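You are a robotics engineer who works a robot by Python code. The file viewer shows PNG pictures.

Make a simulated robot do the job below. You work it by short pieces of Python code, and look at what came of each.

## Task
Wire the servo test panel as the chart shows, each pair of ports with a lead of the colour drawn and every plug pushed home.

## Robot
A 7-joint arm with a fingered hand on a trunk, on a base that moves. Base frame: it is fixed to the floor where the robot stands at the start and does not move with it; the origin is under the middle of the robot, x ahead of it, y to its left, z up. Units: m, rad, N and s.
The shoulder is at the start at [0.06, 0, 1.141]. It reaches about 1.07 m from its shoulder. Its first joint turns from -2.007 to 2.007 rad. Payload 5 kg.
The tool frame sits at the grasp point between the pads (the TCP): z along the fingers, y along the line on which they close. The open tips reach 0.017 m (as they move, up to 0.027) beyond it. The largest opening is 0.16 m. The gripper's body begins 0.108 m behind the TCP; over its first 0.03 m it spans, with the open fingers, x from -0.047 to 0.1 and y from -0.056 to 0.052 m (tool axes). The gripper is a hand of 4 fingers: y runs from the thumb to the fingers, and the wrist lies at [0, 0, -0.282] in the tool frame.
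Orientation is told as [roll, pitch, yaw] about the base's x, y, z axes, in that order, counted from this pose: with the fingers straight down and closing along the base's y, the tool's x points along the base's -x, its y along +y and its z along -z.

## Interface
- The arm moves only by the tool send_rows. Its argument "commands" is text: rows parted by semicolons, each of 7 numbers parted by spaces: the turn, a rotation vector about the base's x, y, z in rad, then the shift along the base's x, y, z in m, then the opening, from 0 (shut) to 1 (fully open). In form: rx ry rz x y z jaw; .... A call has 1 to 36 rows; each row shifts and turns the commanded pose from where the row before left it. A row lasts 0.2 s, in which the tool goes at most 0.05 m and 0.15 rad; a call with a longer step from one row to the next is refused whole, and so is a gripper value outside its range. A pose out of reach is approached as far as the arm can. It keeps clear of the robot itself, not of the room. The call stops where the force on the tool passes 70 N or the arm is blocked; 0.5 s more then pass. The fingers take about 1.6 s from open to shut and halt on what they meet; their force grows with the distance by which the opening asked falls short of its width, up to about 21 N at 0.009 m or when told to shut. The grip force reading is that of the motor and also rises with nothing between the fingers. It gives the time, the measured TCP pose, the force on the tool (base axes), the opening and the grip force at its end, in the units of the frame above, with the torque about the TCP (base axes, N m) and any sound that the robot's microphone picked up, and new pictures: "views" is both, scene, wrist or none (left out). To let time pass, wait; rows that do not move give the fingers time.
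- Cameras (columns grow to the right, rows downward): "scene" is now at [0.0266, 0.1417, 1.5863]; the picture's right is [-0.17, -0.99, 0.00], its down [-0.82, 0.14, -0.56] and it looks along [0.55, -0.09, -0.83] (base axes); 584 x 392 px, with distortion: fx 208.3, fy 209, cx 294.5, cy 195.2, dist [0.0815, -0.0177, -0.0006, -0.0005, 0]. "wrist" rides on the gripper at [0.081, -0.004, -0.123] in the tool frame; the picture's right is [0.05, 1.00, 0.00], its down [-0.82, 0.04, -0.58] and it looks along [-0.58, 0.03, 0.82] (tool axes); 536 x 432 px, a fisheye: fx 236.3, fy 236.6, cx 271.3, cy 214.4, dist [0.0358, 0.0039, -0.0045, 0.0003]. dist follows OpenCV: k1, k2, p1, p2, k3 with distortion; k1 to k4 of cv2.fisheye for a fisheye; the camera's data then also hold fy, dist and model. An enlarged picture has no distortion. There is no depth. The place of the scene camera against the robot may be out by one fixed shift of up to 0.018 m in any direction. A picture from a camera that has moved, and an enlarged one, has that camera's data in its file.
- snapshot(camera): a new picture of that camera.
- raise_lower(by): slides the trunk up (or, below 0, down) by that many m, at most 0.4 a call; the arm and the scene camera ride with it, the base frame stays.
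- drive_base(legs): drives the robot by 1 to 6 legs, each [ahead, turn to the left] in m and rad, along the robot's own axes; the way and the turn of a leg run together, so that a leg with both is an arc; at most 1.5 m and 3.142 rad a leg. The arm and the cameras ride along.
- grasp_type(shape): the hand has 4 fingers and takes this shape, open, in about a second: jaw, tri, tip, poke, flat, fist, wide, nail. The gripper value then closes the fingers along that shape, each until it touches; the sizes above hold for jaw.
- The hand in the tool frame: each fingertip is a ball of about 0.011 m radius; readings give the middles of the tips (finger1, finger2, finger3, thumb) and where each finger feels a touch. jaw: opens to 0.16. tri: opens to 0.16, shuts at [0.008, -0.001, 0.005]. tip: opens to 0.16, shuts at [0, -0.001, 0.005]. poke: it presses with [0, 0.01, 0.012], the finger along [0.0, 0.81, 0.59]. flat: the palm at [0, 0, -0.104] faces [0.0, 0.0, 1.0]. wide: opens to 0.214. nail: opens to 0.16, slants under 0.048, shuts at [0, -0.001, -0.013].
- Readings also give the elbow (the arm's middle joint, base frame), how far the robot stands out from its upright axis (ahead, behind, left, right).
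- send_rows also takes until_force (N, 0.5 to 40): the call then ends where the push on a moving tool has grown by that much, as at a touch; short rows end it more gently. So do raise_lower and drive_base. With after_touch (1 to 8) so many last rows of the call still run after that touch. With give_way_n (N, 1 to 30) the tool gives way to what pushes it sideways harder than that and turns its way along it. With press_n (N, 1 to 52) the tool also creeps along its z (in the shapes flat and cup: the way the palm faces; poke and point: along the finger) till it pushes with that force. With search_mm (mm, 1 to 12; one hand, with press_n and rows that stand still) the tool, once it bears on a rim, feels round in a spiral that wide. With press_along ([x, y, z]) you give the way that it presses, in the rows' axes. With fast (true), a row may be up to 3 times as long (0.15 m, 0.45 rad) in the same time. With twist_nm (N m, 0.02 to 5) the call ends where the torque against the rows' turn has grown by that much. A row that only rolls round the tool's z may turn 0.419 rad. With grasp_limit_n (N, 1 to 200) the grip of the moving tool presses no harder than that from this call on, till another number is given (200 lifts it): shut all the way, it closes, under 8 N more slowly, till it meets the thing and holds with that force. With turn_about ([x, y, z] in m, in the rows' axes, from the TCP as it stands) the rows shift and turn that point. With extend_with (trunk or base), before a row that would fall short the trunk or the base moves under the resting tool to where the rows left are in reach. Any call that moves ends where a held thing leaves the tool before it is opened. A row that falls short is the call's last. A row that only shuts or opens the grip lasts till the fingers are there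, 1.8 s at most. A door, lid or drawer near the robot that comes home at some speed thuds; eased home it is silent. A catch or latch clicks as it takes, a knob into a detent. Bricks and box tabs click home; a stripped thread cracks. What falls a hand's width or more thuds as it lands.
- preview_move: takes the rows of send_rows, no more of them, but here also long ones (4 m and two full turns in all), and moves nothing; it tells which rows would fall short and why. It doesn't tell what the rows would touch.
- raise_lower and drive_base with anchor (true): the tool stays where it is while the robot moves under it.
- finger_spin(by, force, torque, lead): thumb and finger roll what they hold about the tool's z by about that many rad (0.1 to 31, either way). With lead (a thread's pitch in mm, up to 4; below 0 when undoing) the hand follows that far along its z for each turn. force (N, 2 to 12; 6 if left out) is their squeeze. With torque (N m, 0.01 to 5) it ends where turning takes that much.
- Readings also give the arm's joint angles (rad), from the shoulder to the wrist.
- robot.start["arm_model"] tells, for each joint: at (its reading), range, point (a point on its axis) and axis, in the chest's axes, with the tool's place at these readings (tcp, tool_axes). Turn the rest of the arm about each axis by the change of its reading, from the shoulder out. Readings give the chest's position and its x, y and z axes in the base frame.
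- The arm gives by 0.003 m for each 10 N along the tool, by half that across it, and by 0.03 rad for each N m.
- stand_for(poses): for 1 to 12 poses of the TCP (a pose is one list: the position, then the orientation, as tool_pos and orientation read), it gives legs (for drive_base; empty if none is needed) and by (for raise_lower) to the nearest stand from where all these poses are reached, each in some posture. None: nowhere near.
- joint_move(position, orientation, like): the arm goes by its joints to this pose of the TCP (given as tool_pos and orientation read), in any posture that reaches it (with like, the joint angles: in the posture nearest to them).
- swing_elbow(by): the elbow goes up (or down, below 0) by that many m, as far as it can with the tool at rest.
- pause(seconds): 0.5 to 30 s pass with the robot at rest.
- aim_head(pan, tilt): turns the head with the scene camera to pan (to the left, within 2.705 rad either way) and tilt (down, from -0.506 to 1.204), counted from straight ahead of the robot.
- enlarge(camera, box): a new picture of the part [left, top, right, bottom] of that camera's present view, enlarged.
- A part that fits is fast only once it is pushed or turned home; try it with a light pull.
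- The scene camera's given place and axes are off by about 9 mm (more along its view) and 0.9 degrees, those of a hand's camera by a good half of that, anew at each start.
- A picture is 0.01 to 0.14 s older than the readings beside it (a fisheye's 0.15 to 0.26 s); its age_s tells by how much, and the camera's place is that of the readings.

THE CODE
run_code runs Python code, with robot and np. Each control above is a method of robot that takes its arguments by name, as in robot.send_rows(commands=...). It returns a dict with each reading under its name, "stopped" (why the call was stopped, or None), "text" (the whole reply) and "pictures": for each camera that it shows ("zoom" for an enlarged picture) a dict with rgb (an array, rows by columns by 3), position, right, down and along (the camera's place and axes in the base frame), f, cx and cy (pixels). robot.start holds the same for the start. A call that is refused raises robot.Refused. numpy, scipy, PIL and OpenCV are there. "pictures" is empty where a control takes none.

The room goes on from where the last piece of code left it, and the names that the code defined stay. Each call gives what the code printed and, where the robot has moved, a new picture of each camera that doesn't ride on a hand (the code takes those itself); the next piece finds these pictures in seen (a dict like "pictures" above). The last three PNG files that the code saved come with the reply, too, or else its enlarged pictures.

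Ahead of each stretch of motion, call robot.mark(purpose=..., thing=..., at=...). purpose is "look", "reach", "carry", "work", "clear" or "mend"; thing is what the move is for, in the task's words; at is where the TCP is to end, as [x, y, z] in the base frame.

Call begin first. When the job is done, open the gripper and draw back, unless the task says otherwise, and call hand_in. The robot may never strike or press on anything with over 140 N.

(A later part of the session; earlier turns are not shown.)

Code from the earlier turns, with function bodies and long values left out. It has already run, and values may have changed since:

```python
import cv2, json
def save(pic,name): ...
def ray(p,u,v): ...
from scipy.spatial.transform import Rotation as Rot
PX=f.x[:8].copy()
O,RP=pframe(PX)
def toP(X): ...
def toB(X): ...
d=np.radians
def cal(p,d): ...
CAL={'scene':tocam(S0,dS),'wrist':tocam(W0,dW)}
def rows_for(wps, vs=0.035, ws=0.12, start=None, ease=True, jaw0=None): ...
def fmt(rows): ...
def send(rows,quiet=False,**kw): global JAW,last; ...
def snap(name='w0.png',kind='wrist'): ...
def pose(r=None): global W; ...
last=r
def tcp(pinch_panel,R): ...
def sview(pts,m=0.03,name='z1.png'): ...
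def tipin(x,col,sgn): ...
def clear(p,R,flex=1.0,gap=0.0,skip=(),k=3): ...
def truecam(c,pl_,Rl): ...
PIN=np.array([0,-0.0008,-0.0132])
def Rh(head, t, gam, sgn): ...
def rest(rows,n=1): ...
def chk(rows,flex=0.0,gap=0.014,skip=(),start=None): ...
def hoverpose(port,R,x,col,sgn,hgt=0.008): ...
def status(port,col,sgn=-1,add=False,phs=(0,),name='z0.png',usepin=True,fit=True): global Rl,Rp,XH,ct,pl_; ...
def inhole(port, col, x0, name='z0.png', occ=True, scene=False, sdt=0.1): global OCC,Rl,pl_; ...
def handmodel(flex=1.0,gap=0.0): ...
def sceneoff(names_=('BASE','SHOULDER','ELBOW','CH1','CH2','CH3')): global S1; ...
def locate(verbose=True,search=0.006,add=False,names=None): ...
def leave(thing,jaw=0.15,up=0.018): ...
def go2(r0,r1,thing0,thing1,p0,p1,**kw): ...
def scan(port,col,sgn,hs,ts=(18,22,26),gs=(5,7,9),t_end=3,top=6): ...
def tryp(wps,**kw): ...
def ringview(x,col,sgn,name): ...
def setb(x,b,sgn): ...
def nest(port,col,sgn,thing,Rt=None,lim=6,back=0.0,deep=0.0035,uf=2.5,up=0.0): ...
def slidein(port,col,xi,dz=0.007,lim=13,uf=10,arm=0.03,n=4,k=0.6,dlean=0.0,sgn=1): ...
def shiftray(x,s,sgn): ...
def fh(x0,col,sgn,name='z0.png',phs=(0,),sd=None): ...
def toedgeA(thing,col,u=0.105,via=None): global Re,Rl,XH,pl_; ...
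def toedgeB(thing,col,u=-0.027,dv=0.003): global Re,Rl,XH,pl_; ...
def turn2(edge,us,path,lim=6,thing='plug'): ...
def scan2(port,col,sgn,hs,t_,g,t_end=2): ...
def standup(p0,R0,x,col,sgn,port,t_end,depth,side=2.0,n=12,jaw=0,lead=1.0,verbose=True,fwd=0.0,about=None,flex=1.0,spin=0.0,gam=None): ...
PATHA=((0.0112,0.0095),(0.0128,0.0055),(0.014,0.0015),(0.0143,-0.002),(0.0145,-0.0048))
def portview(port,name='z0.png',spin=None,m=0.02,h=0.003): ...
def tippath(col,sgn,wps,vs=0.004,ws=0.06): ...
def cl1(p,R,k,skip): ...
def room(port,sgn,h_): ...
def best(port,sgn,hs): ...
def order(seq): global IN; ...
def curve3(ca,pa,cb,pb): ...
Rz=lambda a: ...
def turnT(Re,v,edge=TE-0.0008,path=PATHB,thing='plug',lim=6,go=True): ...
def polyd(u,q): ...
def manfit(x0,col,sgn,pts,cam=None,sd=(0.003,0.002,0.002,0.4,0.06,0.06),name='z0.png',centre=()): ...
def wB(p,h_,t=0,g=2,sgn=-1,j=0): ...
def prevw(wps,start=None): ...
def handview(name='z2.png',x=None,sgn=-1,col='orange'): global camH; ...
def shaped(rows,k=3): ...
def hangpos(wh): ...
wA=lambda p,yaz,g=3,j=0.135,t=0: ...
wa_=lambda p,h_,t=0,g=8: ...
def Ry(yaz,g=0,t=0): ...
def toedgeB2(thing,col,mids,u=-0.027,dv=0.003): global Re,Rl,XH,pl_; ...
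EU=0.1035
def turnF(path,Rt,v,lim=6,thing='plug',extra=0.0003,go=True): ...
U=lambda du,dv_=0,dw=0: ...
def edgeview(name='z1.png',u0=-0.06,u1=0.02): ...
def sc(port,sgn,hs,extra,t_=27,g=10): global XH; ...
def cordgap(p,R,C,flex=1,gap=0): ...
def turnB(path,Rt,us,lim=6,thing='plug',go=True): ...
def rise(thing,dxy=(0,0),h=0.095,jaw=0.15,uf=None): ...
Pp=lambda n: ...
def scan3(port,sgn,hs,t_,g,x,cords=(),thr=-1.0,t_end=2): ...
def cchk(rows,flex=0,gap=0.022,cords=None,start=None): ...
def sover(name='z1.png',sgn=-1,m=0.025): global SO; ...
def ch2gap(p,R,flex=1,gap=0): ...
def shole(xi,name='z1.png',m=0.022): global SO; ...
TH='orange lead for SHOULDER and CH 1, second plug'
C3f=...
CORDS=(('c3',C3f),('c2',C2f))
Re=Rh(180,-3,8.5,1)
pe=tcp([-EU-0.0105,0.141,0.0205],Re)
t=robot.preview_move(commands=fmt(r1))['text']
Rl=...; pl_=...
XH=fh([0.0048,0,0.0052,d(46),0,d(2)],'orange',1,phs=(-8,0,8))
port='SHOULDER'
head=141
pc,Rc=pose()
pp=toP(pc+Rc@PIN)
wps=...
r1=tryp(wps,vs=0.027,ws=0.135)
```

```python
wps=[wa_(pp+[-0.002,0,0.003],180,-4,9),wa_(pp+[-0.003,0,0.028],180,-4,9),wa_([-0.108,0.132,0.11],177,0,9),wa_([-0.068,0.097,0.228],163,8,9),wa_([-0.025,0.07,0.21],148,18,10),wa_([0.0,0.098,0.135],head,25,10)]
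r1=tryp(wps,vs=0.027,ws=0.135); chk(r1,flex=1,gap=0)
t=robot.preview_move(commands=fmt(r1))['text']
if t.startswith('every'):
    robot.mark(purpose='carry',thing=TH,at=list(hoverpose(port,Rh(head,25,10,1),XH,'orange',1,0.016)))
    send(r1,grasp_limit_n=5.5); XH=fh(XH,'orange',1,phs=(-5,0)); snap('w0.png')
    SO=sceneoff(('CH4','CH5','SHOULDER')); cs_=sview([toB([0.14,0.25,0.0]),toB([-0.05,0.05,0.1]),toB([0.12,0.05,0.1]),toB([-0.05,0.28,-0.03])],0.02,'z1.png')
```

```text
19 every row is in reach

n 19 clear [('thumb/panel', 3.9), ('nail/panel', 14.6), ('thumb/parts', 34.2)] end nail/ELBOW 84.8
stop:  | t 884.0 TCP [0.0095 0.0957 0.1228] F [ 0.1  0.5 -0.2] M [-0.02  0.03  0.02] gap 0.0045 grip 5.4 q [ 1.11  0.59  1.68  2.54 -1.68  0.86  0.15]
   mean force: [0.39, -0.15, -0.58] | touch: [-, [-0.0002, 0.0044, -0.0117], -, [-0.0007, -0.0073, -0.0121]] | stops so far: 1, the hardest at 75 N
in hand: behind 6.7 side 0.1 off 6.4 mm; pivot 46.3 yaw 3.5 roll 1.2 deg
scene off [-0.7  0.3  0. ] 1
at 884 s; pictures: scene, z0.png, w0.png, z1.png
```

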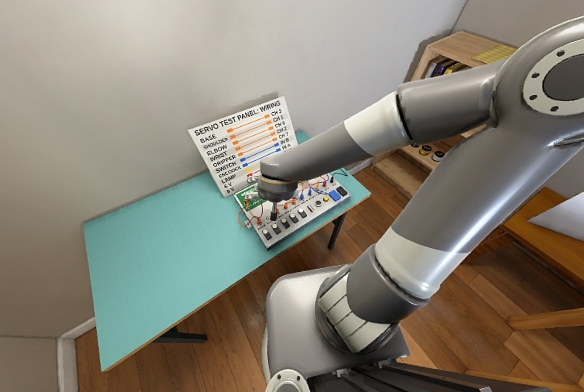

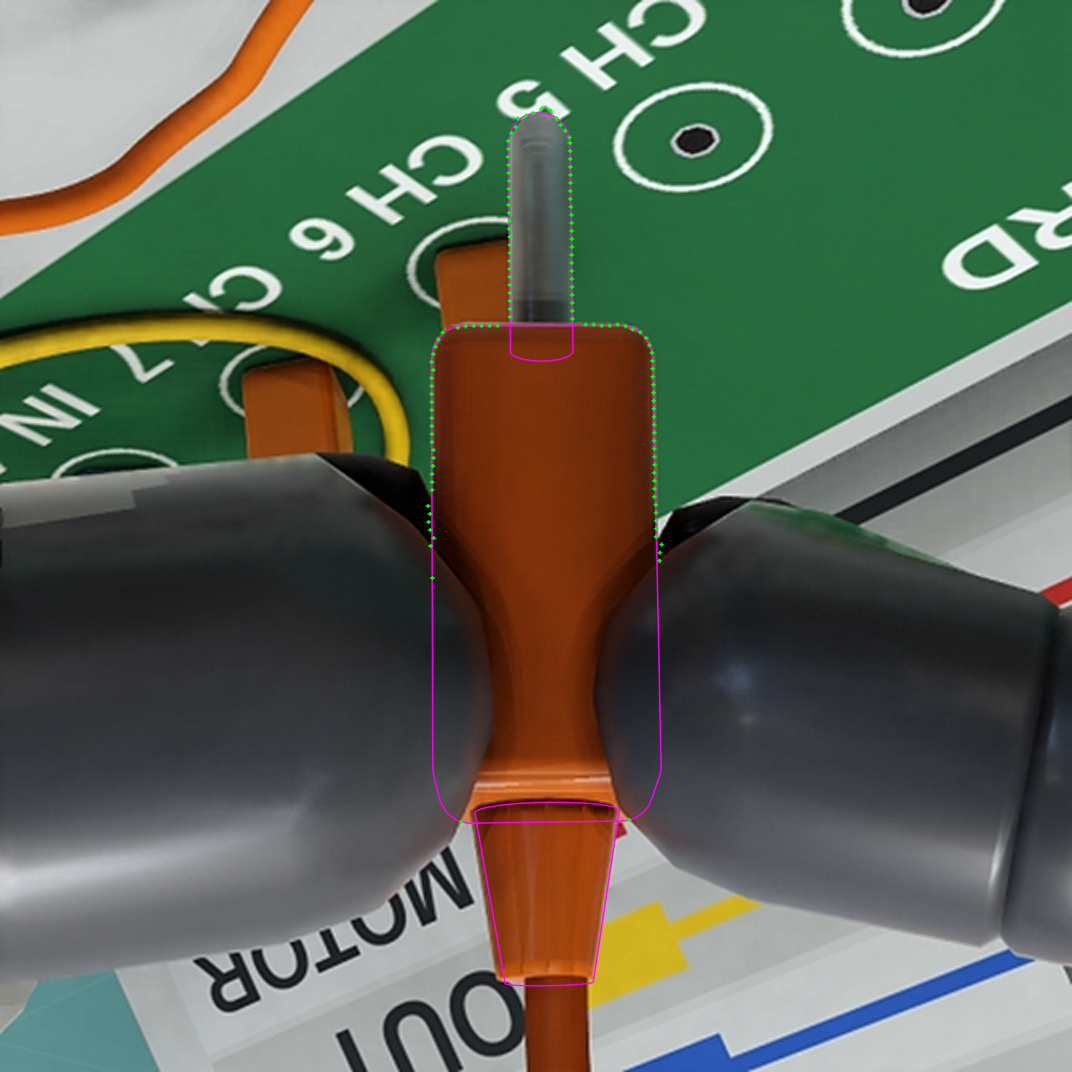

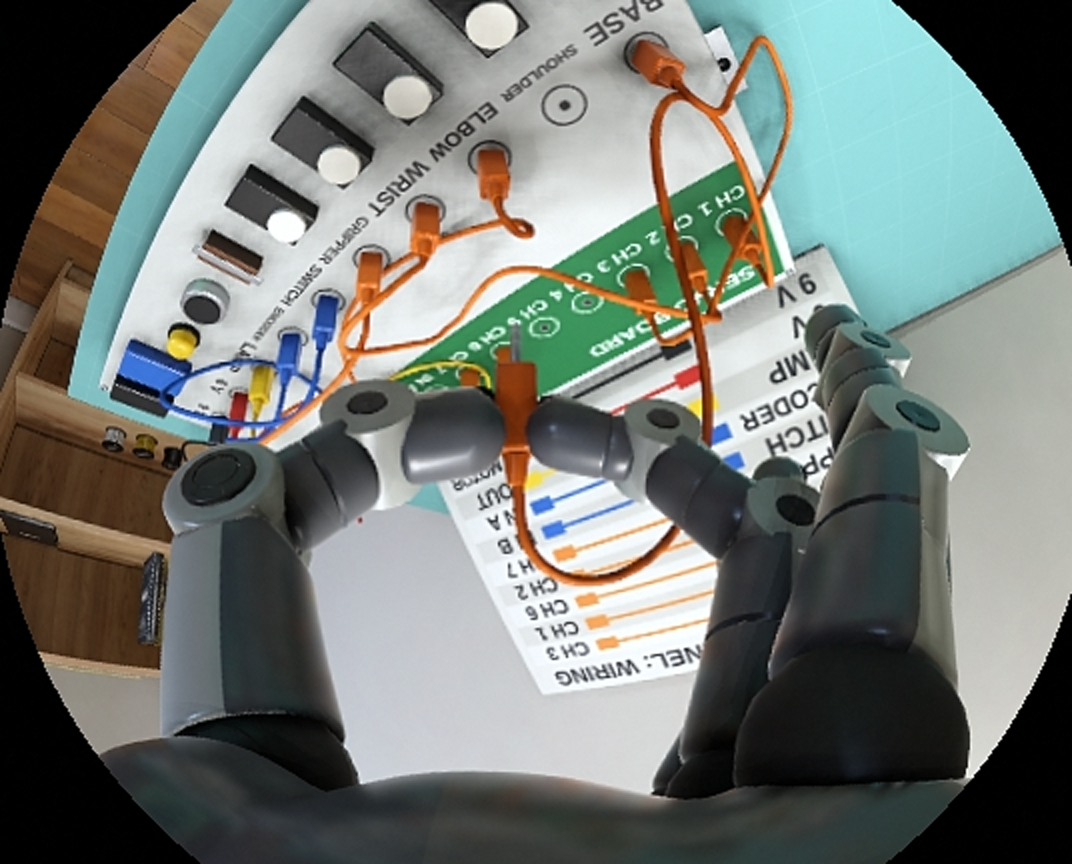

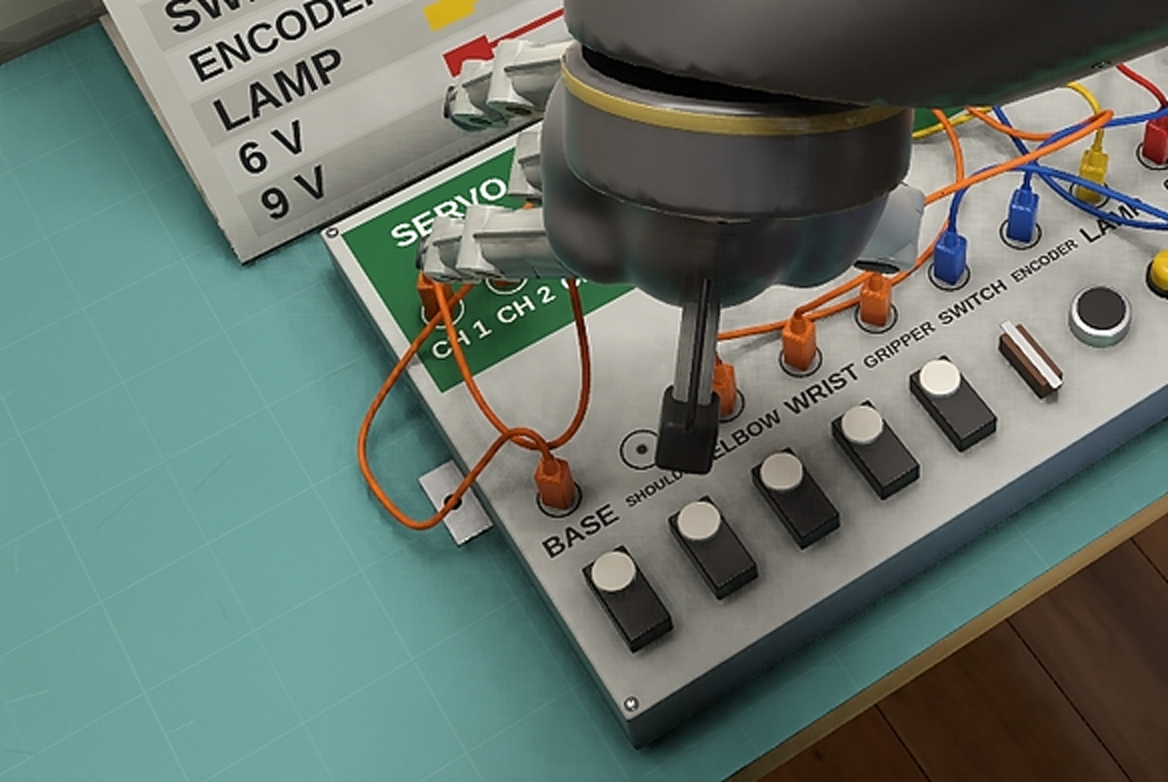

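```python
XH=np.array([0.006,0.0002,0.006,d(45.5),d(3),d(1.5)])
Rt=Rh(head,27,10,1); ph=hoverpose(port,Rt,XH,'orange',1,0.018); print(toP(ph+Rt@PIN))
wps=[(ph+RP@[0.004,-0.012,0.055],Rt,0),(ph+RP@[0.001,-0.001,0.018],Rt,0),(ph,Rt,0)]
r1=tryp(wps,vs=0.02,ws=0.135); chk(r1,flex=1,gap=0); cchk(r1,1,0)
p,R=pose()
for r_ in r1:
    R=Rot.from_rotvec(r_[:3]).as_matrix()@R; p=p+r_[3:6]; print((toP(p+R@tipin(XH,'orange',1)[0])*1000).round(0),end=' ')
t=robot.preview_move(commands=fmt(r1))['text']
if t.startswith('every'):
    send(r1,grasp_limit_n=5.5); XH=fh(XH,'orange',1,phs=(-3,0)); status(port,'orange',1,fit=False); snap('w0.png')
    SO=sceneoff(('CH4','CH5')); cs_=sview([toB([0.14,0.25,0.0]),toB([-0.05,0.05,0.05]),toB([0.12,0.05,0.05]),toB([-0.05,0.28,-0.03])],0.02,'z1.png')
```

```text
[0.00065634 0.13843481 0.04941118]
9 would fall short: row 4, 6 (row 4: joint 4 at its end (1 is at the shoulder); short by 0.01 m and 0.0 rad; the last pose is in reach with the trunk moved by -0.1 m; with extend_with the robot looks for a place from which the rows are in reach)

n 9 clear [('nail/ELBOW', 13.0), ('nail/ELBOW', 16.3), ('nail/ELBOW', 27.1)] end nail/ELBOW 13.0
cords {}
[  2. 109.  99.] [  3. 120.  89.] [  4. 131.  75.] [  3. 138.  58.] [  1. 142.  39.] [  0. 143.  25.] [  0. 143.  18.] [  0. 143.  18.] [  0. 143.  18.]
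at 884 s; pictures: scene
```

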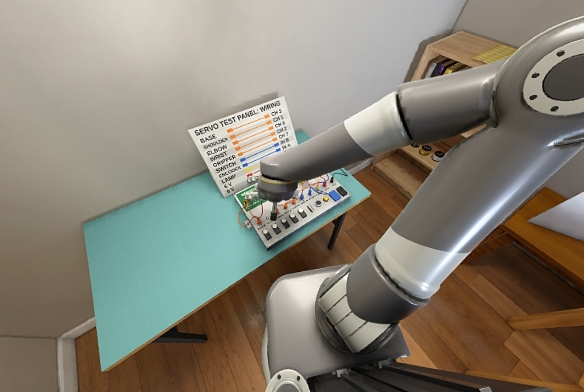

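```python
for h_,t_,g_ in ((141,25,10),(141,24,9),(139,25,9),(141,23,9),(139,24,8),(141,22,8),(137,25,9)):
    Rt=Rh(h_,t_,g_,1); ph=hoverpose(port,Rt,XH,'orange',1,0.018); pe=hoverpose(port,Rt,XH,'orange',1,-0.003)
    wps=[(ph+RP@[0.004,-0.012,0.055],Rt,0),(ph+RP@[0.001,-0.001,0.018],Rt,0),(ph,Rt,0),(pe,Rt,0)]
    rows=rows_for(wps,vs=0.02,ws=0.135); t=robot.preview_move(commands=fmt(rows))['text']
    pe=hoverpose(port,Rt,XH,'orange',1,0.0)
    print(h_,t_,g_,t.split('fingertips')[0][:150].strip(),[(a,float(b)) for a,b in clear(pe,Rt,skip=(port,),k=2)],cordgap(pe,Rt,C3f))
print(robot.start['arm_model'][3] if isinstance(robot.start['arm_model'],list) else {k:v for k,v in robot.start['arm_model'].items()})
```

```text
141 25 10 every row is in reach [('thumb/ELBOW', 4.5), ('thumb/parts', 4.6)] {'finger': 8, 'outer-1': 2}
141 24 9 every row is in reach [('thumb/ELBOW', 4.2), ('thumb/parts', 5.7)] {'finger': 9, 'outer-1': 1}
139 25 9 every row is in reach [('thumb/parts', 4.5), ('thumb/ELBOW', 5.6)] {'finger': 9, 'outer-1': -1}
141 23 9 every row is in reach [('thumb/ELBOW', 3.6), ('thumb/parts', 6.0)] {'finger': 9, 'outer-1': 0}
139 24 8 every row is in reach [('thumb/ELBOW', 5.3), ('thumb/parts', 5.6)] {'finger': 10, 'outer-1': -3}
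141 22 8 every row is in reach [('thumb/ELBOW', 3.3), ('thumb/parts', 7.1)] {'finger': 10, 'outer-1': -2}
137 25 9 every row is in reach [('thumb/parts', 4.0), ('thumb/ELBOW', 6.5)] {'finger': 10, 'outer-1': -4}
{'at': [0.58102, 0.08622, 0.32323, 1.93574, -0.40282, 1.32645, -2.18899], 'range': [[-1.95477, 1.95477], [-0.31416, 2.70526], [-2.56563, 2.56563], [0.03491, 2.56563], [-2.86234, 2.86234], [-2.86234, 2.86234], [-3.00197, 3.00197]], 'point': [[0.06, 0.0, -0.0999], [0.06, 0.0, 0.0001], [0.0683, -0.0055, 0.1157], [0.1259, -0.0283, 0.3823], [0.2522, -0.0612, 0.3636], [0.4861, -0.1199, 0.2482], [0.4861, -0.1199, 0.1782]], 'axis': [[0.0, 0.0, -1.0], [0.5489, 0.8359, 0.0], [0.0719, -0.0473, 0.9963], [0.2559, 0.9663, 0.0274], [0.8749, -0.2194, -0.4317], [0.5018, 0.7056, -0.5002], [-0.0001, 0.0, -1.0]], 'slides': [False, False, False, False, False, False, False], 'tcp': [0.4861, -0.1199, -0.0335], 'tool_axes': [[-1.0, 0.0, 0.0001], [0.0, 1.0, 0.0], [-0.0001, 0.0, -1.0]]}
at 884 s; pictures: scene
```

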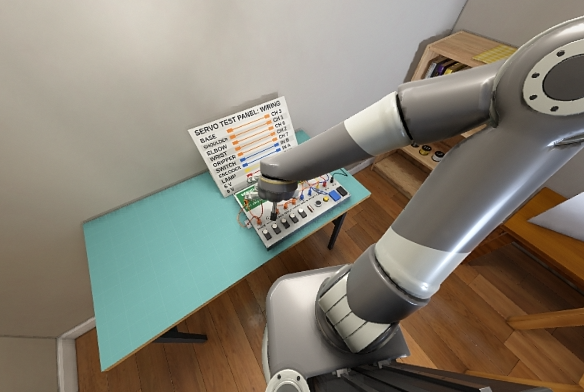

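```python
am=robot.start['arm_model']; S_=np.array(am['point'][1]); E_=np.array(am['point'][3]); a4=np.array(am['axis'][3]); W_=np.array(am['point'][5])
qs=np.linspace(1.5,2.8,200); Ds=[np.linalg.norm(E_+Rot.from_rotvec(a4*(q-am['at'][3])).apply(W_-E_)-S_) for q in qs]
sh=np.array(last['chest position'])+np.array(last['chest axes']).T@S_
q4=lambda p,R:float(np.interp(-np.linalg.norm(p-R[:,2]*0.2817-sh),-np.array(Ds),qs))
print(q4(*pose()),last['joint angles'][3])
for h_,t_,g_ in ((141,27,10),(141,25,10),(140,24,9),(140,23,9),(139,23,8)):
    Rt=Rh(h_,t_,g_,1); print(h_,t_,g_,[round(q4(hoverpose(port,Rt,XH,'orange',1,hh),Rt),3) for hh in (0.07,0.018,0)])
```

```text
2.5384731848890754 2.538
141 27 10 [2.574, 2.587, 2.585]
141 25 10 [2.555, 2.57, 2.569]
140 24 9 [2.534, 2.549, 2.549]
140 23 9 [2.525, 2.54, 2.54]
139 23 8 [2.513, 2.528, 2.528]
at 884 s; pictures: none, as the robot has not moved
```

```python
head=140; Rt=Rh(head,23.5,9,1); ph=hoverpose(port,Rt,XH,'orange',1,0.018)
wps=[(ph+RP@[0.004,-0.012,0.055],Rt,0),(ph+RP@[0.001,-0.001,0.018],Rt,0),(ph,Rt,0)]
r1=tryp(wps,vs=0.02,ws=0.135); chk(r1,flex=1,gap=0); cchk(r1,1,0)
t=robot.preview_move(commands=fmt(r1))['text']
if t.startswith('every'):
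    send(r1,grasp_limit_n=5.5); XH=fh(XH,'orange',1,phs=(-3,0)); status(port,'orange',1,fit=False); snap('w0.png')
    SO=sceneoff(('CH4','CH5')); cs_=sview([toB([0.14,0.25,0.0]),toB([-0.05,0.05,0.05]),toB([0.12,0.05,0.05]),toB([-0.05,0.28,-0.03])],0.02,'z1.png')
```

```text
9 every row is in reach

n 9 clear [('thumb/ELBOW', 12.3), ('nail/ELBOW', 15.5), ('nail/ELBOW', 26.4)] end thumb/ELBOW 12.3
cords {'c3:outer-1': 11}
stop:  | t 885.9 TCP [0.0074 0.1371 0.0367] F [ 0.4 -0.4 -1.2] M [ 0.01 -0.02 -0.02] gap 0.0042 grip 5.5 q [ 0.62  0.68  1.24  2.55 -2.03  0.91  0.55]
   mean force: [0.12, 0.02, -0.01] | touch: [-, [-0.0003, 0.0055, -0.0122], -, [-0.0001, -0.0064, -0.0129]] | stops so far: 1, the hardest at 75 N
in hand: behind 7.0 side 0.2 off 6.6 mm; pivot 47.4 yaw 3.0 roll 2.2 deg
rings 8 shift [-0.7  0.4 -0.7] rot [ 2.   0.8 -1.3] rms 0.35
tip centre - hole (mm) [-0.71 -0.63 15.79] axis [-0.189  0.288 -0.939] off vertical 20.1 [('nail/ELBOW', 12.2), ('thumb/ELBOW', 12.7), ('thumb/parts', 20.5)]
scene off [0. 0. 0.] 0
at 886 s; pictures: scene, z0.png, w0.png, z1.png
```

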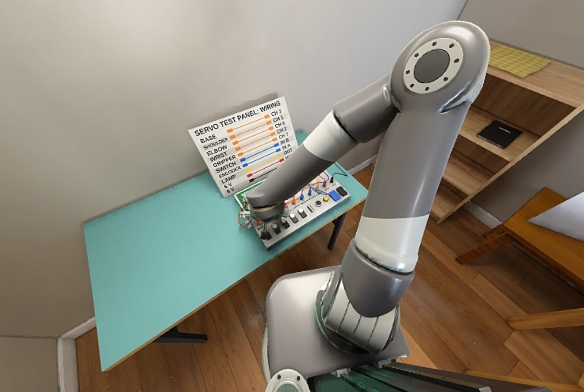

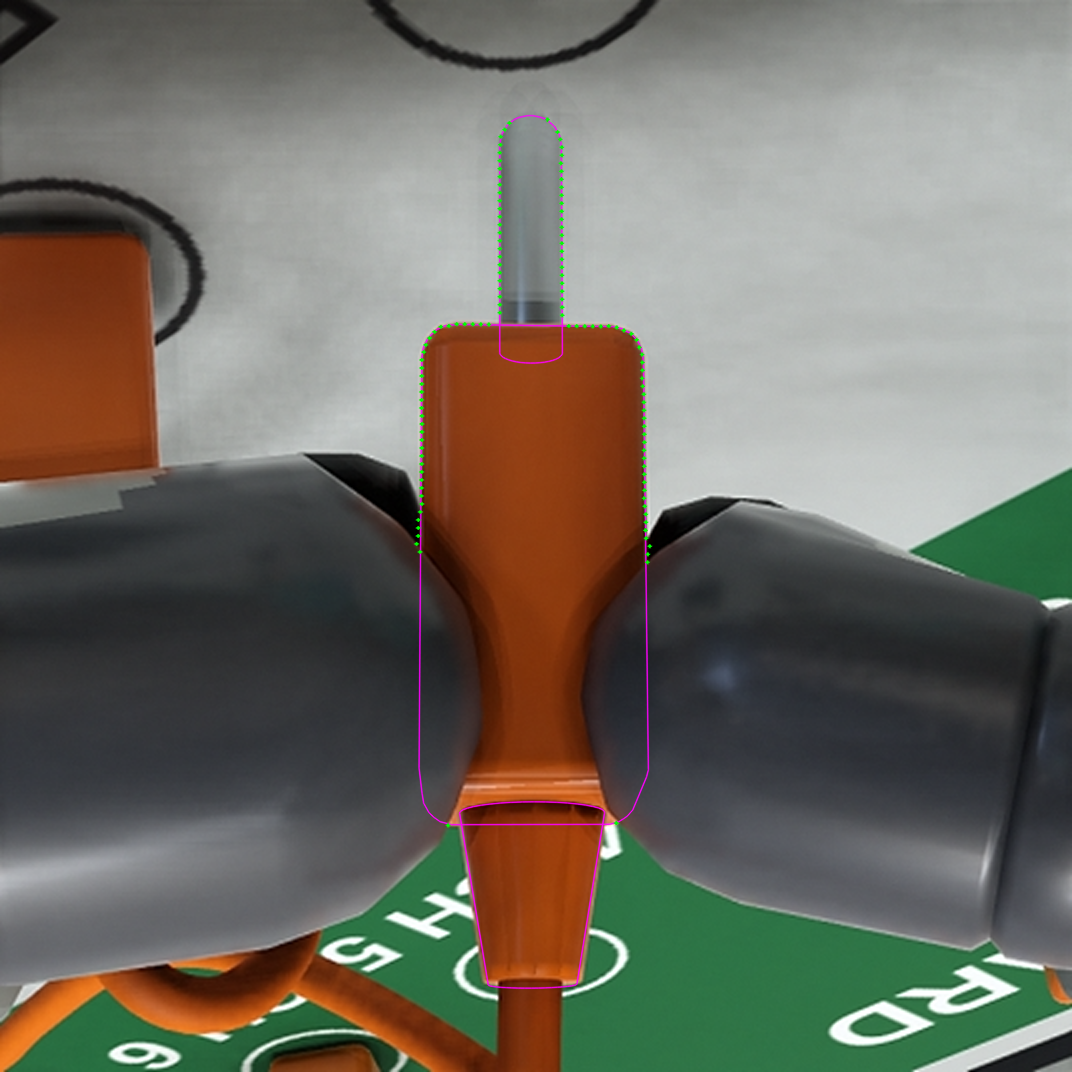

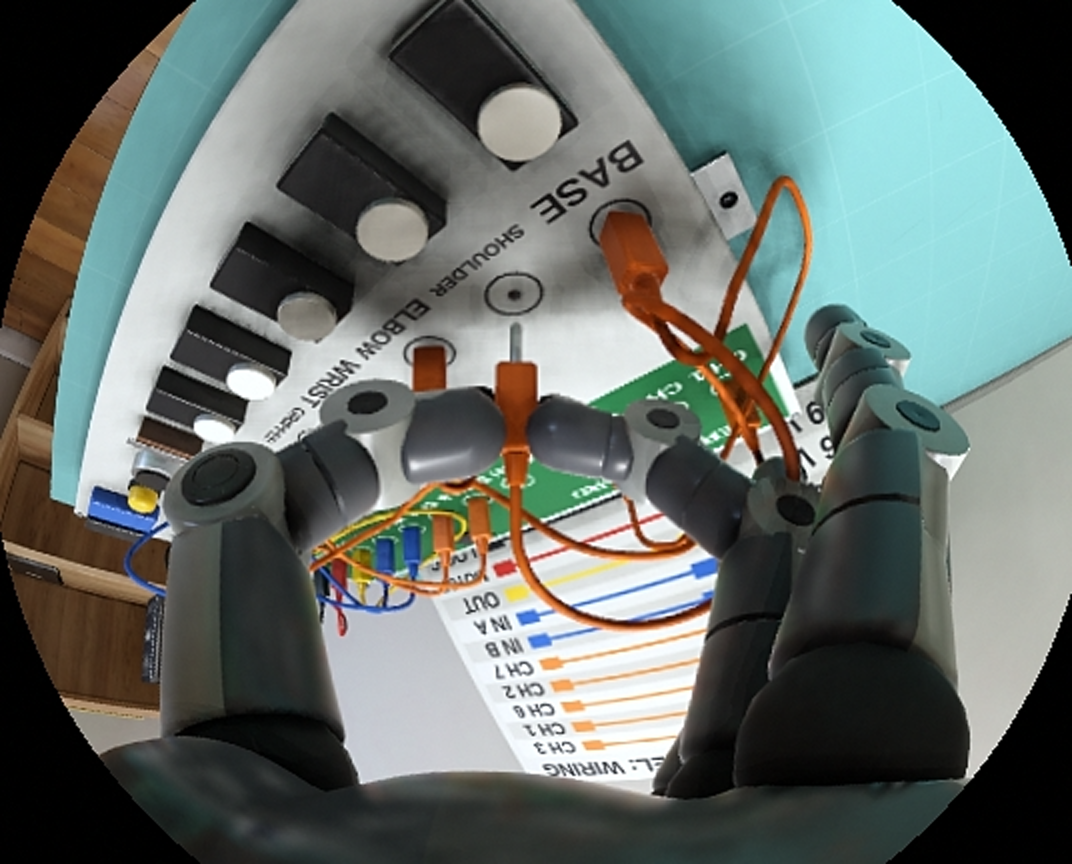

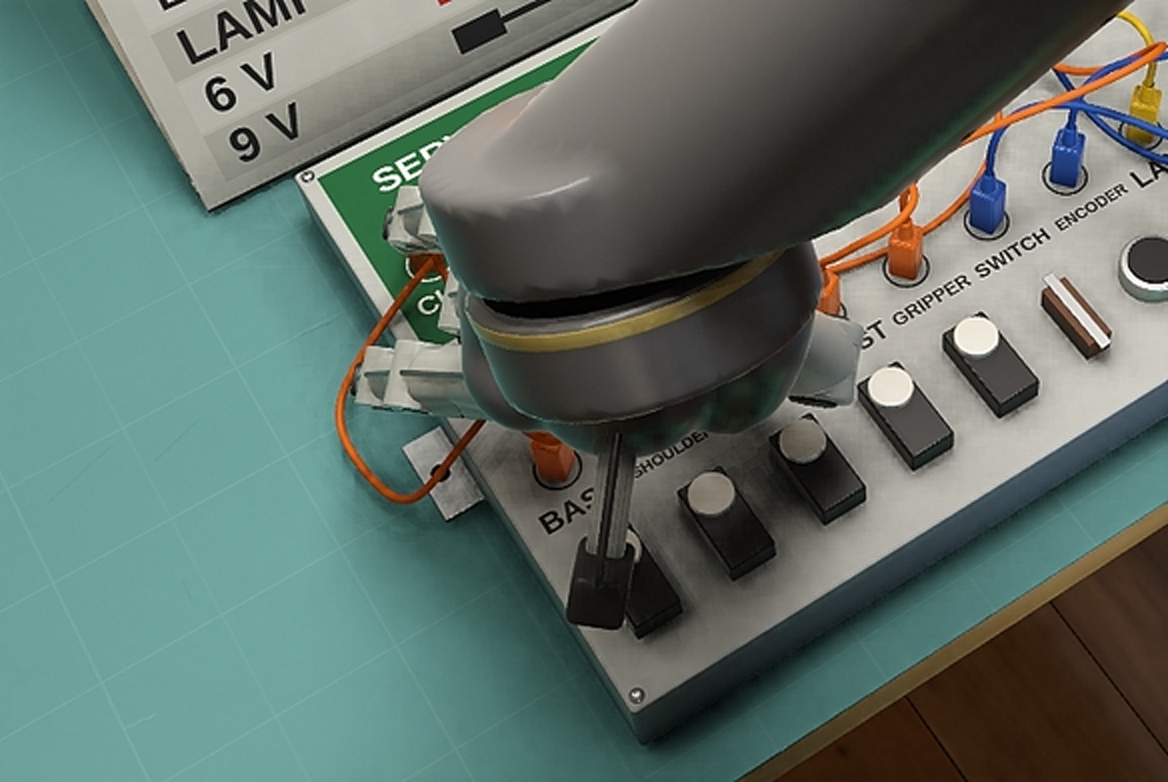

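```python
z=robot.enlarge(camera='wrist',box=[290,115,440,265]); save(cv2.resize(z['pictures']['zoom']['rgb'],None,fx=2,fy=2,interpolation=cv2.INTER_CUBIC),'z0.png'); cA=truecam(cal(z['pictures']['zoom'],CAL['wrist']),pl_,Rl)
z=robot.enlarge(camera='wrist',box=[240,210,380,350]); save(cv2.resize(z['pictures']['zoom']['rgb'],None,fx=2,fy=2,interpolation=cv2.INTER_CUBIC),'z1.png'); cB=truecam(cal(z['pictures']['zoom'],CAL['wrist']),pl_,Rl)
print(cA['f'],cB['f'])
```

```text
650.6 759.8
at 886 s; pictures: z0.png, z1.png
```

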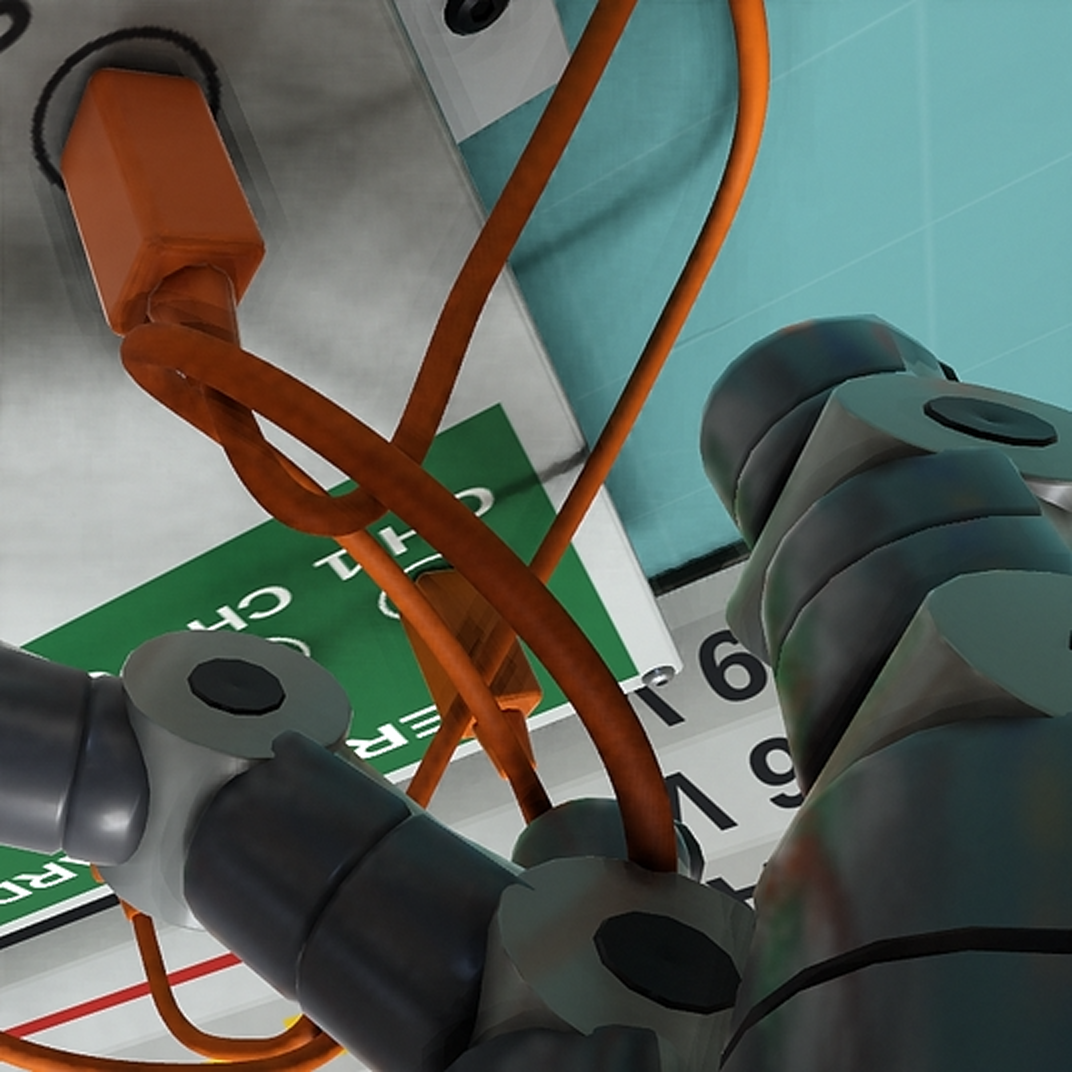

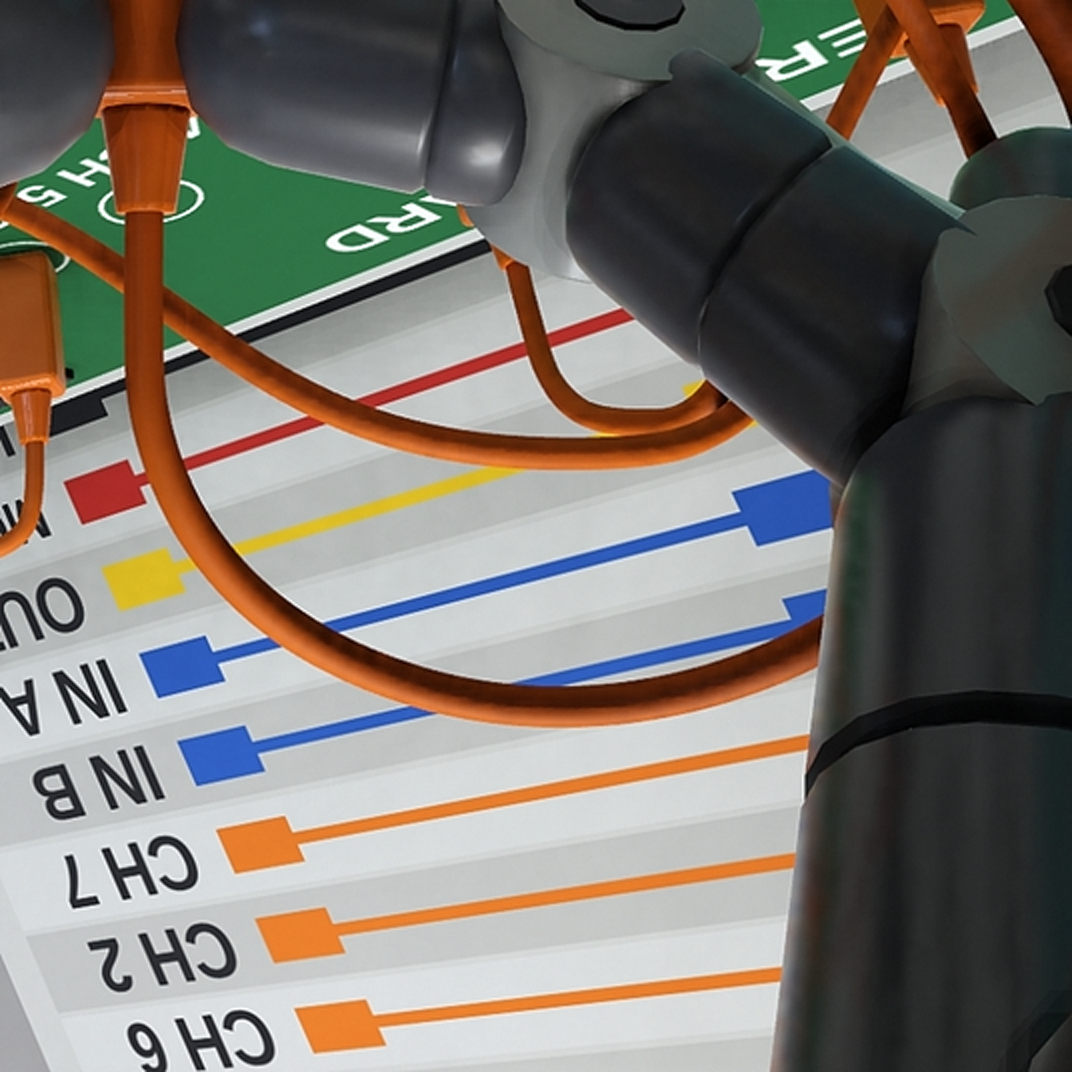

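```python
def bythick(cam,pts,dia=0.0036):
    out=[]
    for a,b,w in pts:
        o,dv=ray(cam,a/2,b/2); cs=dv@cam['along']/np.linalg.norm(dv); dv=dv/np.linalg.norm(dv); dist=dia*2*cam['f']/w/cs**1.5; X=o+dv*dist; out.append(toP(X))
        print((a,b),'dist %.0f'%(dist*1000),'panel',(toP(X)*1000).round(0),'tool',((X-pl_)@Rl*1000).round(0))
    return np.array(out)
print(toP(cA['position']),np.linalg.norm(cA['position']-toB([0,0.185,0.042])))
print('BASE cord'); bythick(cA,[(240,440,42),(440,370,38)])
print('return'); bythick(cA,[(150,345,45),(250,375,48),(430,505,50),(600,700,48),(650,840,50)])
print('ch1 strand'); bythick(cA,[(200,410,36),(380,570,29),(470,690,26)])
print('tail'); bythick(cB,[(145,300,38),(165,470,39),(290,630,40),(550,705,41),(790,660,44)])
nm,X,rr=handmodel(1,0)
for n_,x_,r_ in zip(nm,X,rr):
    if n_ in('finger','outer-1') and r_>0.002: print(n_,(x_*1000).round(0),round(r_*1000),end='; ')
```

```text
[-0.08946043  0.20354956  0.11463751] 0.11671959127806833
BASE cord
(240, 440) dist 121 panel [  4. 184.  40.] tool [ 30.  35. -12.]
(440, 370) dist 145 panel [ 26. 200.  27.] tool [31. 59.  7.]
return
(150, 345) dist 113 panel [ -9. 182.  38.] tool [ 39.  25. -14.]
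(250, 375) dist 108 panel [ -8. 189.  45.] tool [ 40.  31. -21.]
(430, 505) dist 107 panel [  1. 196.  57.] tool [ 34.  45. -30.]
(600, 700) dist 118 panel [ 20. 200.  69.] tool [ 19.  62. -33.]
(650, 840) dist 117 panel [ 22. 199.  80.] tool [ 12.  64. -42.]
ch1 strand
(200, 410) dist 141 panel [ 16. 178.  25.] tool [25. 36.  8.]
(380, 570) dist 179 panel [ 63. 182.  23.] tool [-3. 69. 28.]
(470, 690) dist 206 panel [ 96. 183.  28.] tool [-26.  91.  36.]
tail
(145, 300) dist 148 panel [ 20. 119.  62.] tool [-30.  -0. -16.]
(165, 470) dist 149 panel [ 25. 115.  77.] tool [-42.   2. -27.]
(290, 630) dist 153 panel [ 36. 119.  92.] tool [-52.  15. -36.]
(550, 705) dist 157 panel [ 52. 136. 101.] tool [-55.  39. -41.]
(790, 660) dist 152 panel [ 55. 158. 101.] tool [-44.  58. -43.]
finger [  0.  13. -12.] 11; finger [  0.  19. -14.] 11; finger [  0.  25. -16.] 11; finger [  0.  31. -19.] 11; finger [  0.  37. -21.] 11; finger [  0.  37. -21.] 11; finger [  0.  43. -29.] 11; finger [  0.  49. -38.] 12; finger [  0.  55. -47.] 12; finger [  0.  60. -56.] 12; finger [  0.  60. -56.] 12; finger [  0.  54. -70.] 12; finger [  0.  47. -83.] 12; finger [  0.  41. -97.] 12; finger [   0.   34. -111.] 12; outer-1 [-30.  96.   4.] 11; outer-1 [-30.  94.  -3.] 11; outer-1 [-30.  92. -10.] 11; outer-1 [-30.  90. -17.] 11; outer-1 [-30.  88. -24.] 11; outer-1 [-30.  88. -24.] 11; outer-1 [-30.  84. -34.] 11; outer-1 [-30.  80. -44.] 12; outer-1 [-30.  76. -53.] 12; outer-1 [-30.  72. -63.] 12; outer-1 [-30.  72. -63.] 12; outer-1 [-30.  62. -75.] 12; outer-1 [-30.  53. -87.] 12; outer-1 [-30.  44. -99.] 12; outer-1 [ -30.   34. -111.] 12;
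at 886 s; pictures: none, as the robot has not moved
```

```python
XH=np.array([0.0068,0.0002,0.0063,d(46.3),d(3.1),d(1.8)]); status(port,'orange',1,fit=False)
nest(port,'orange',1,TH,lim=5,uf=2.8)
XH2=fh(XH,'orange',1,name='z1.png'); snap('w0.png')
```

```text
rings 8 shift [-0.7  0.4 -0.7] rot [ 2.   0.8 -1.3] rms 0.34
tip centre - hole (mm) [-1.38 -0.18 16.11] axis [-0.204  0.297 -0.933] off vertical 21.1 [('nail/ELBOW', 12.2), ('thumb/ELBOW', 12.7), ('thumb/parts', 20.5)]
stop: stopped in row 9: the force on the tool changed by as much as was aske | t 888.1 TCP [0.0085 0.1376 0.0207] F [-0.6  0.4  1. ] M [ 0.04 -0.05  0.02] gap 0.0042 grip 4.7 q [ 0.57  0.72  1.18  2.54 -2.11  0.93  0.59]
   touch: [-, [-0.0005, 0.0055, -0.0121], -, [0.0009, -0.0071, -0.0091]] | stops so far: 1, the hardest at 75 N
rings 5 shift [-0.7 -0.3 -0.9] rot [ 0.5  0.5 -0.6] rms 0.3
tip centre - hole (mm) [ 0.39  0.44 -0.33] axis [-0.204  0.296 -0.933] off vertical 21.1 [('thumb/ELBOW', 5.0), ('thumb/parts', 5.7), ('nail/ELBOW', 7.9)]
in hand: behind 7.7 side 0.1 off 6.1 mm; pivot 53.2 yaw 4.2 roll 1.6 deg
at 888 s; pictures: scene, z0.png, z1.png, w0.png
```

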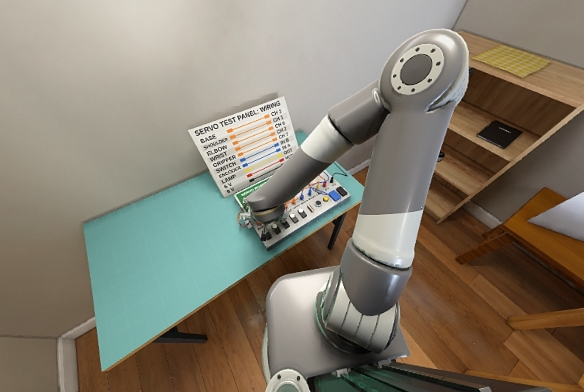

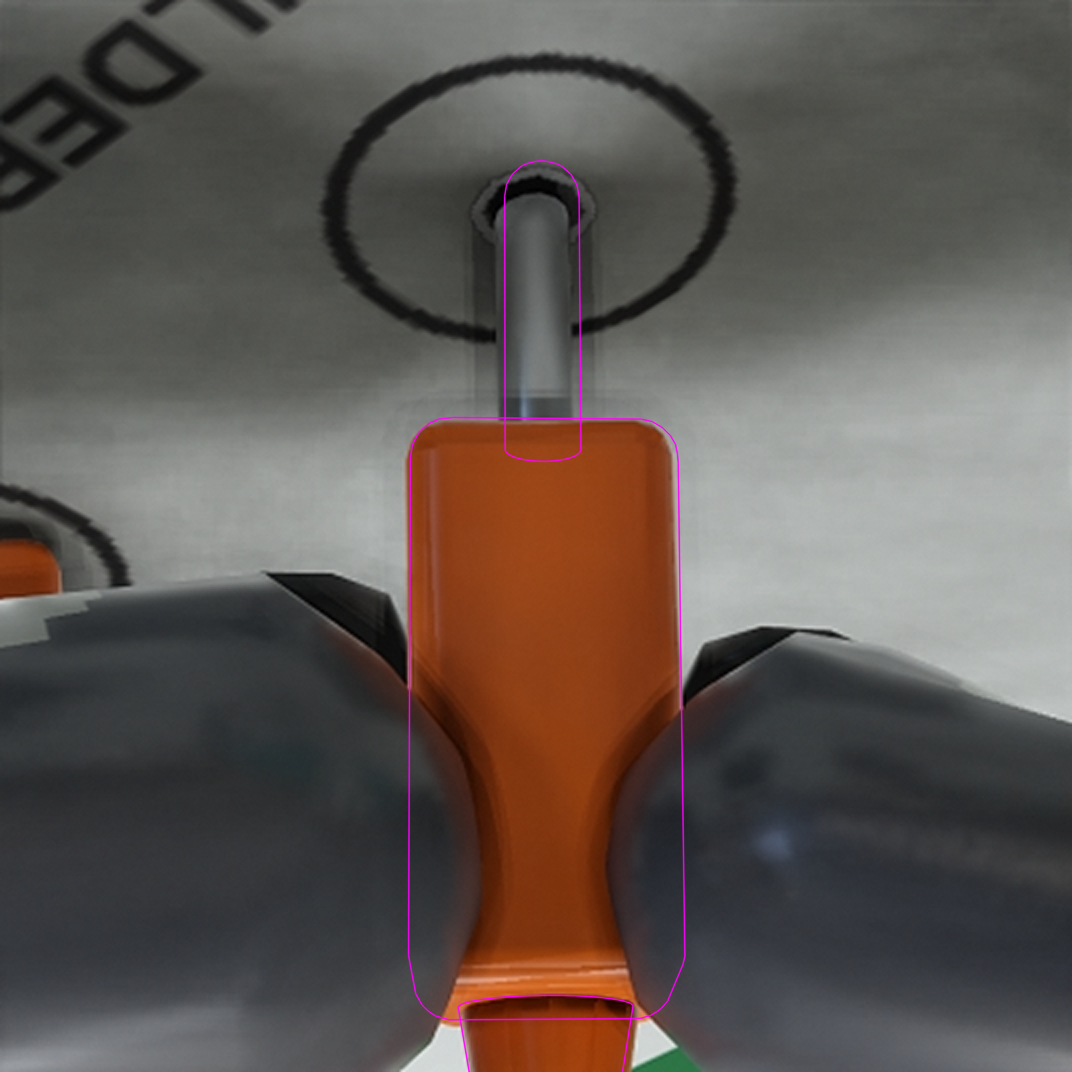

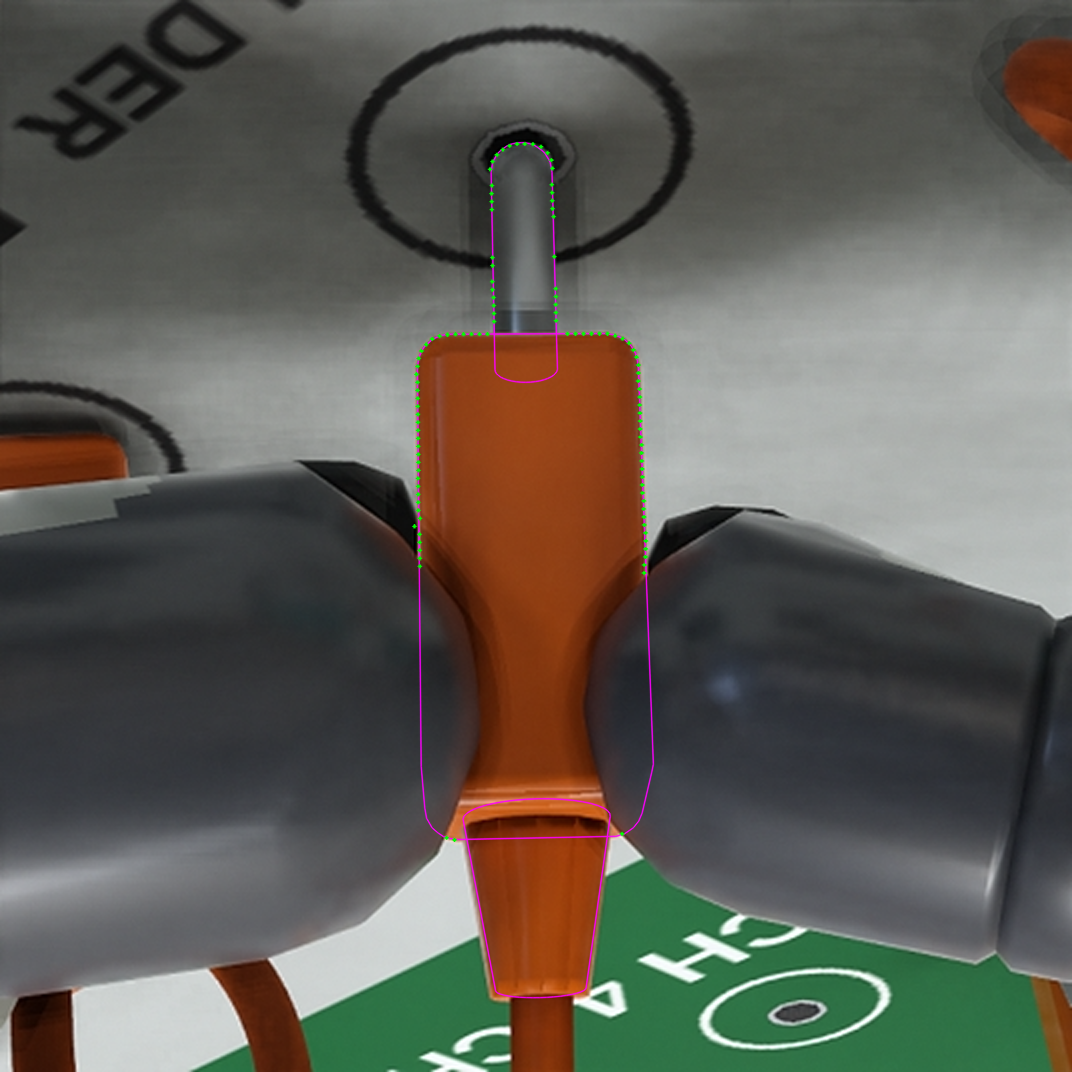

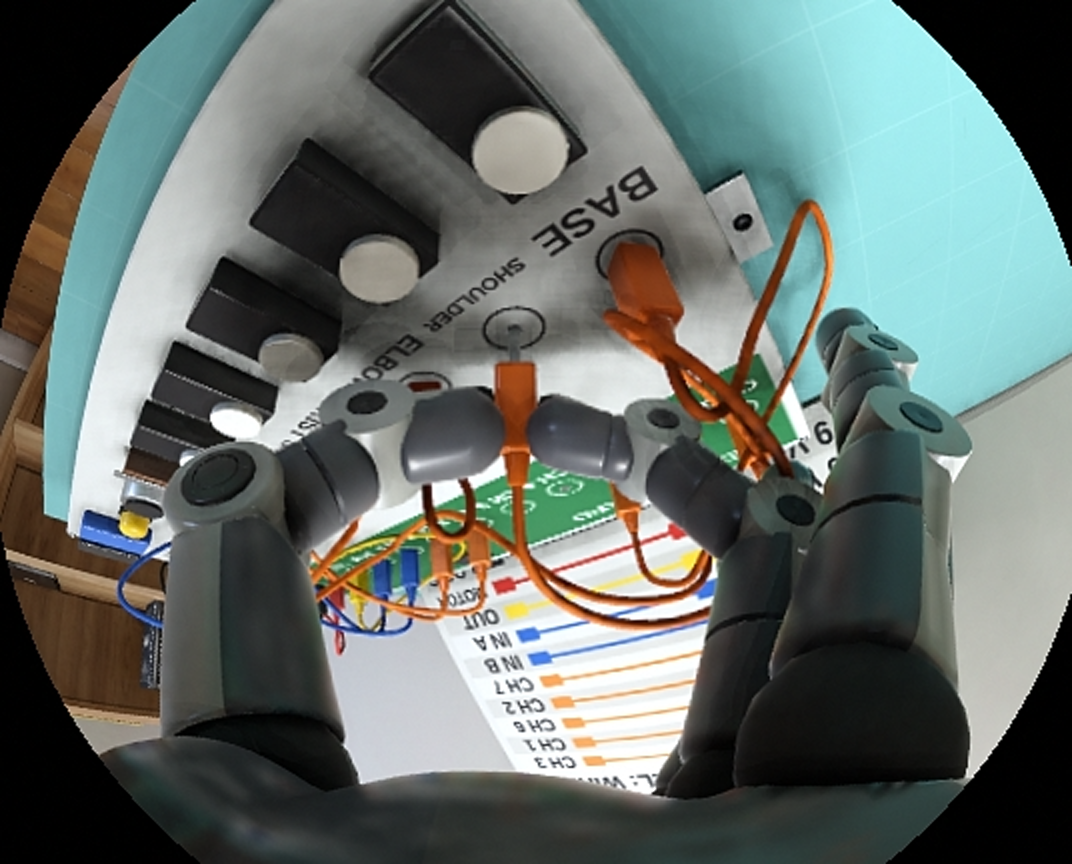

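```python
XH=np.array([0.0066,0.0001,0.0062,d(46.5),d(3.9),d(1.7)]); status(port,'orange',1,fit=False)
rows,x1=standup(pl_,Rl,XH,'orange',1,port,2,0.002,gam=5.5)
cchk(rows,1,0,start=(pl_,Rl))
t=robot.preview_move(commands=fmt(rest(rows,1)))['text']; print(t[:40])
if t.startswith('every'):
    robot.mark(purpose='work',thing=TH,at=list(standup.end[0]))
    send(rest(rows,1),grasp_limit_n=5,until_force=7)
    xi=inhole(port,'orange',[0.0113,PX[3]+d(head),0,0],sdt=0.02)
    snap('w0.png')
```

```text
rings 5 shift [-0.7 -0.3 -0.9] rot [ 0.5  0.6 -0.6] rms 0.29
tip centre - hole (mm) [ 0.24  0.12 -0.15] axis [-0.21   0.284 -0.936] off vertical 20.7 [('thumb/ELBOW', 5.0), ('thumb/parts', 5.7), ('nail/ELBOW', 7.9)]
pivot by 42 side 1.5 [('thumb/ELBOW', 5.0), ('thumb/parts', 6.1), ('thumb/parts', 8.0), ('finger/BASE', 7.9), ('finger/BASE', 5.9)] roll 5.5 | 5.5 lower: [('finger/BASE', 2.4), ('thumb/parts', 5.5), ('outer-1/panel', 6.5)] open [('finger/BASE', 3.0)] [('finger/BASE', 3.0)]
cords {'c3:finger': 4, 'c3:outer-1': -1}
every row is in reach
fingertips at the 
stop:  | t 891.1 TCP [-0.0044  0.148   0.0168] F [ 1.6  0.3 -0.5] M [ 0.01 -0.03 -0.02] gap 0.0042 grip 5.0 q [ 0.68  0.85  1.25  2.33 -1.46  0.93 -0.12]
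   touch: [-, [-0.0015, 0.0048, -0.01], -, [0.0005, -0.0076, -0.0133]] | stops so far: 1, the hardest at 75 N
SHOULDER gap 10.11 mm spin 139 tilt u -0.4 v -2.7 deg n 86 score 72 pinch [-5.5  3.2 30.2]
at 891 s; pictures: scene, z0.png, w0.png
```

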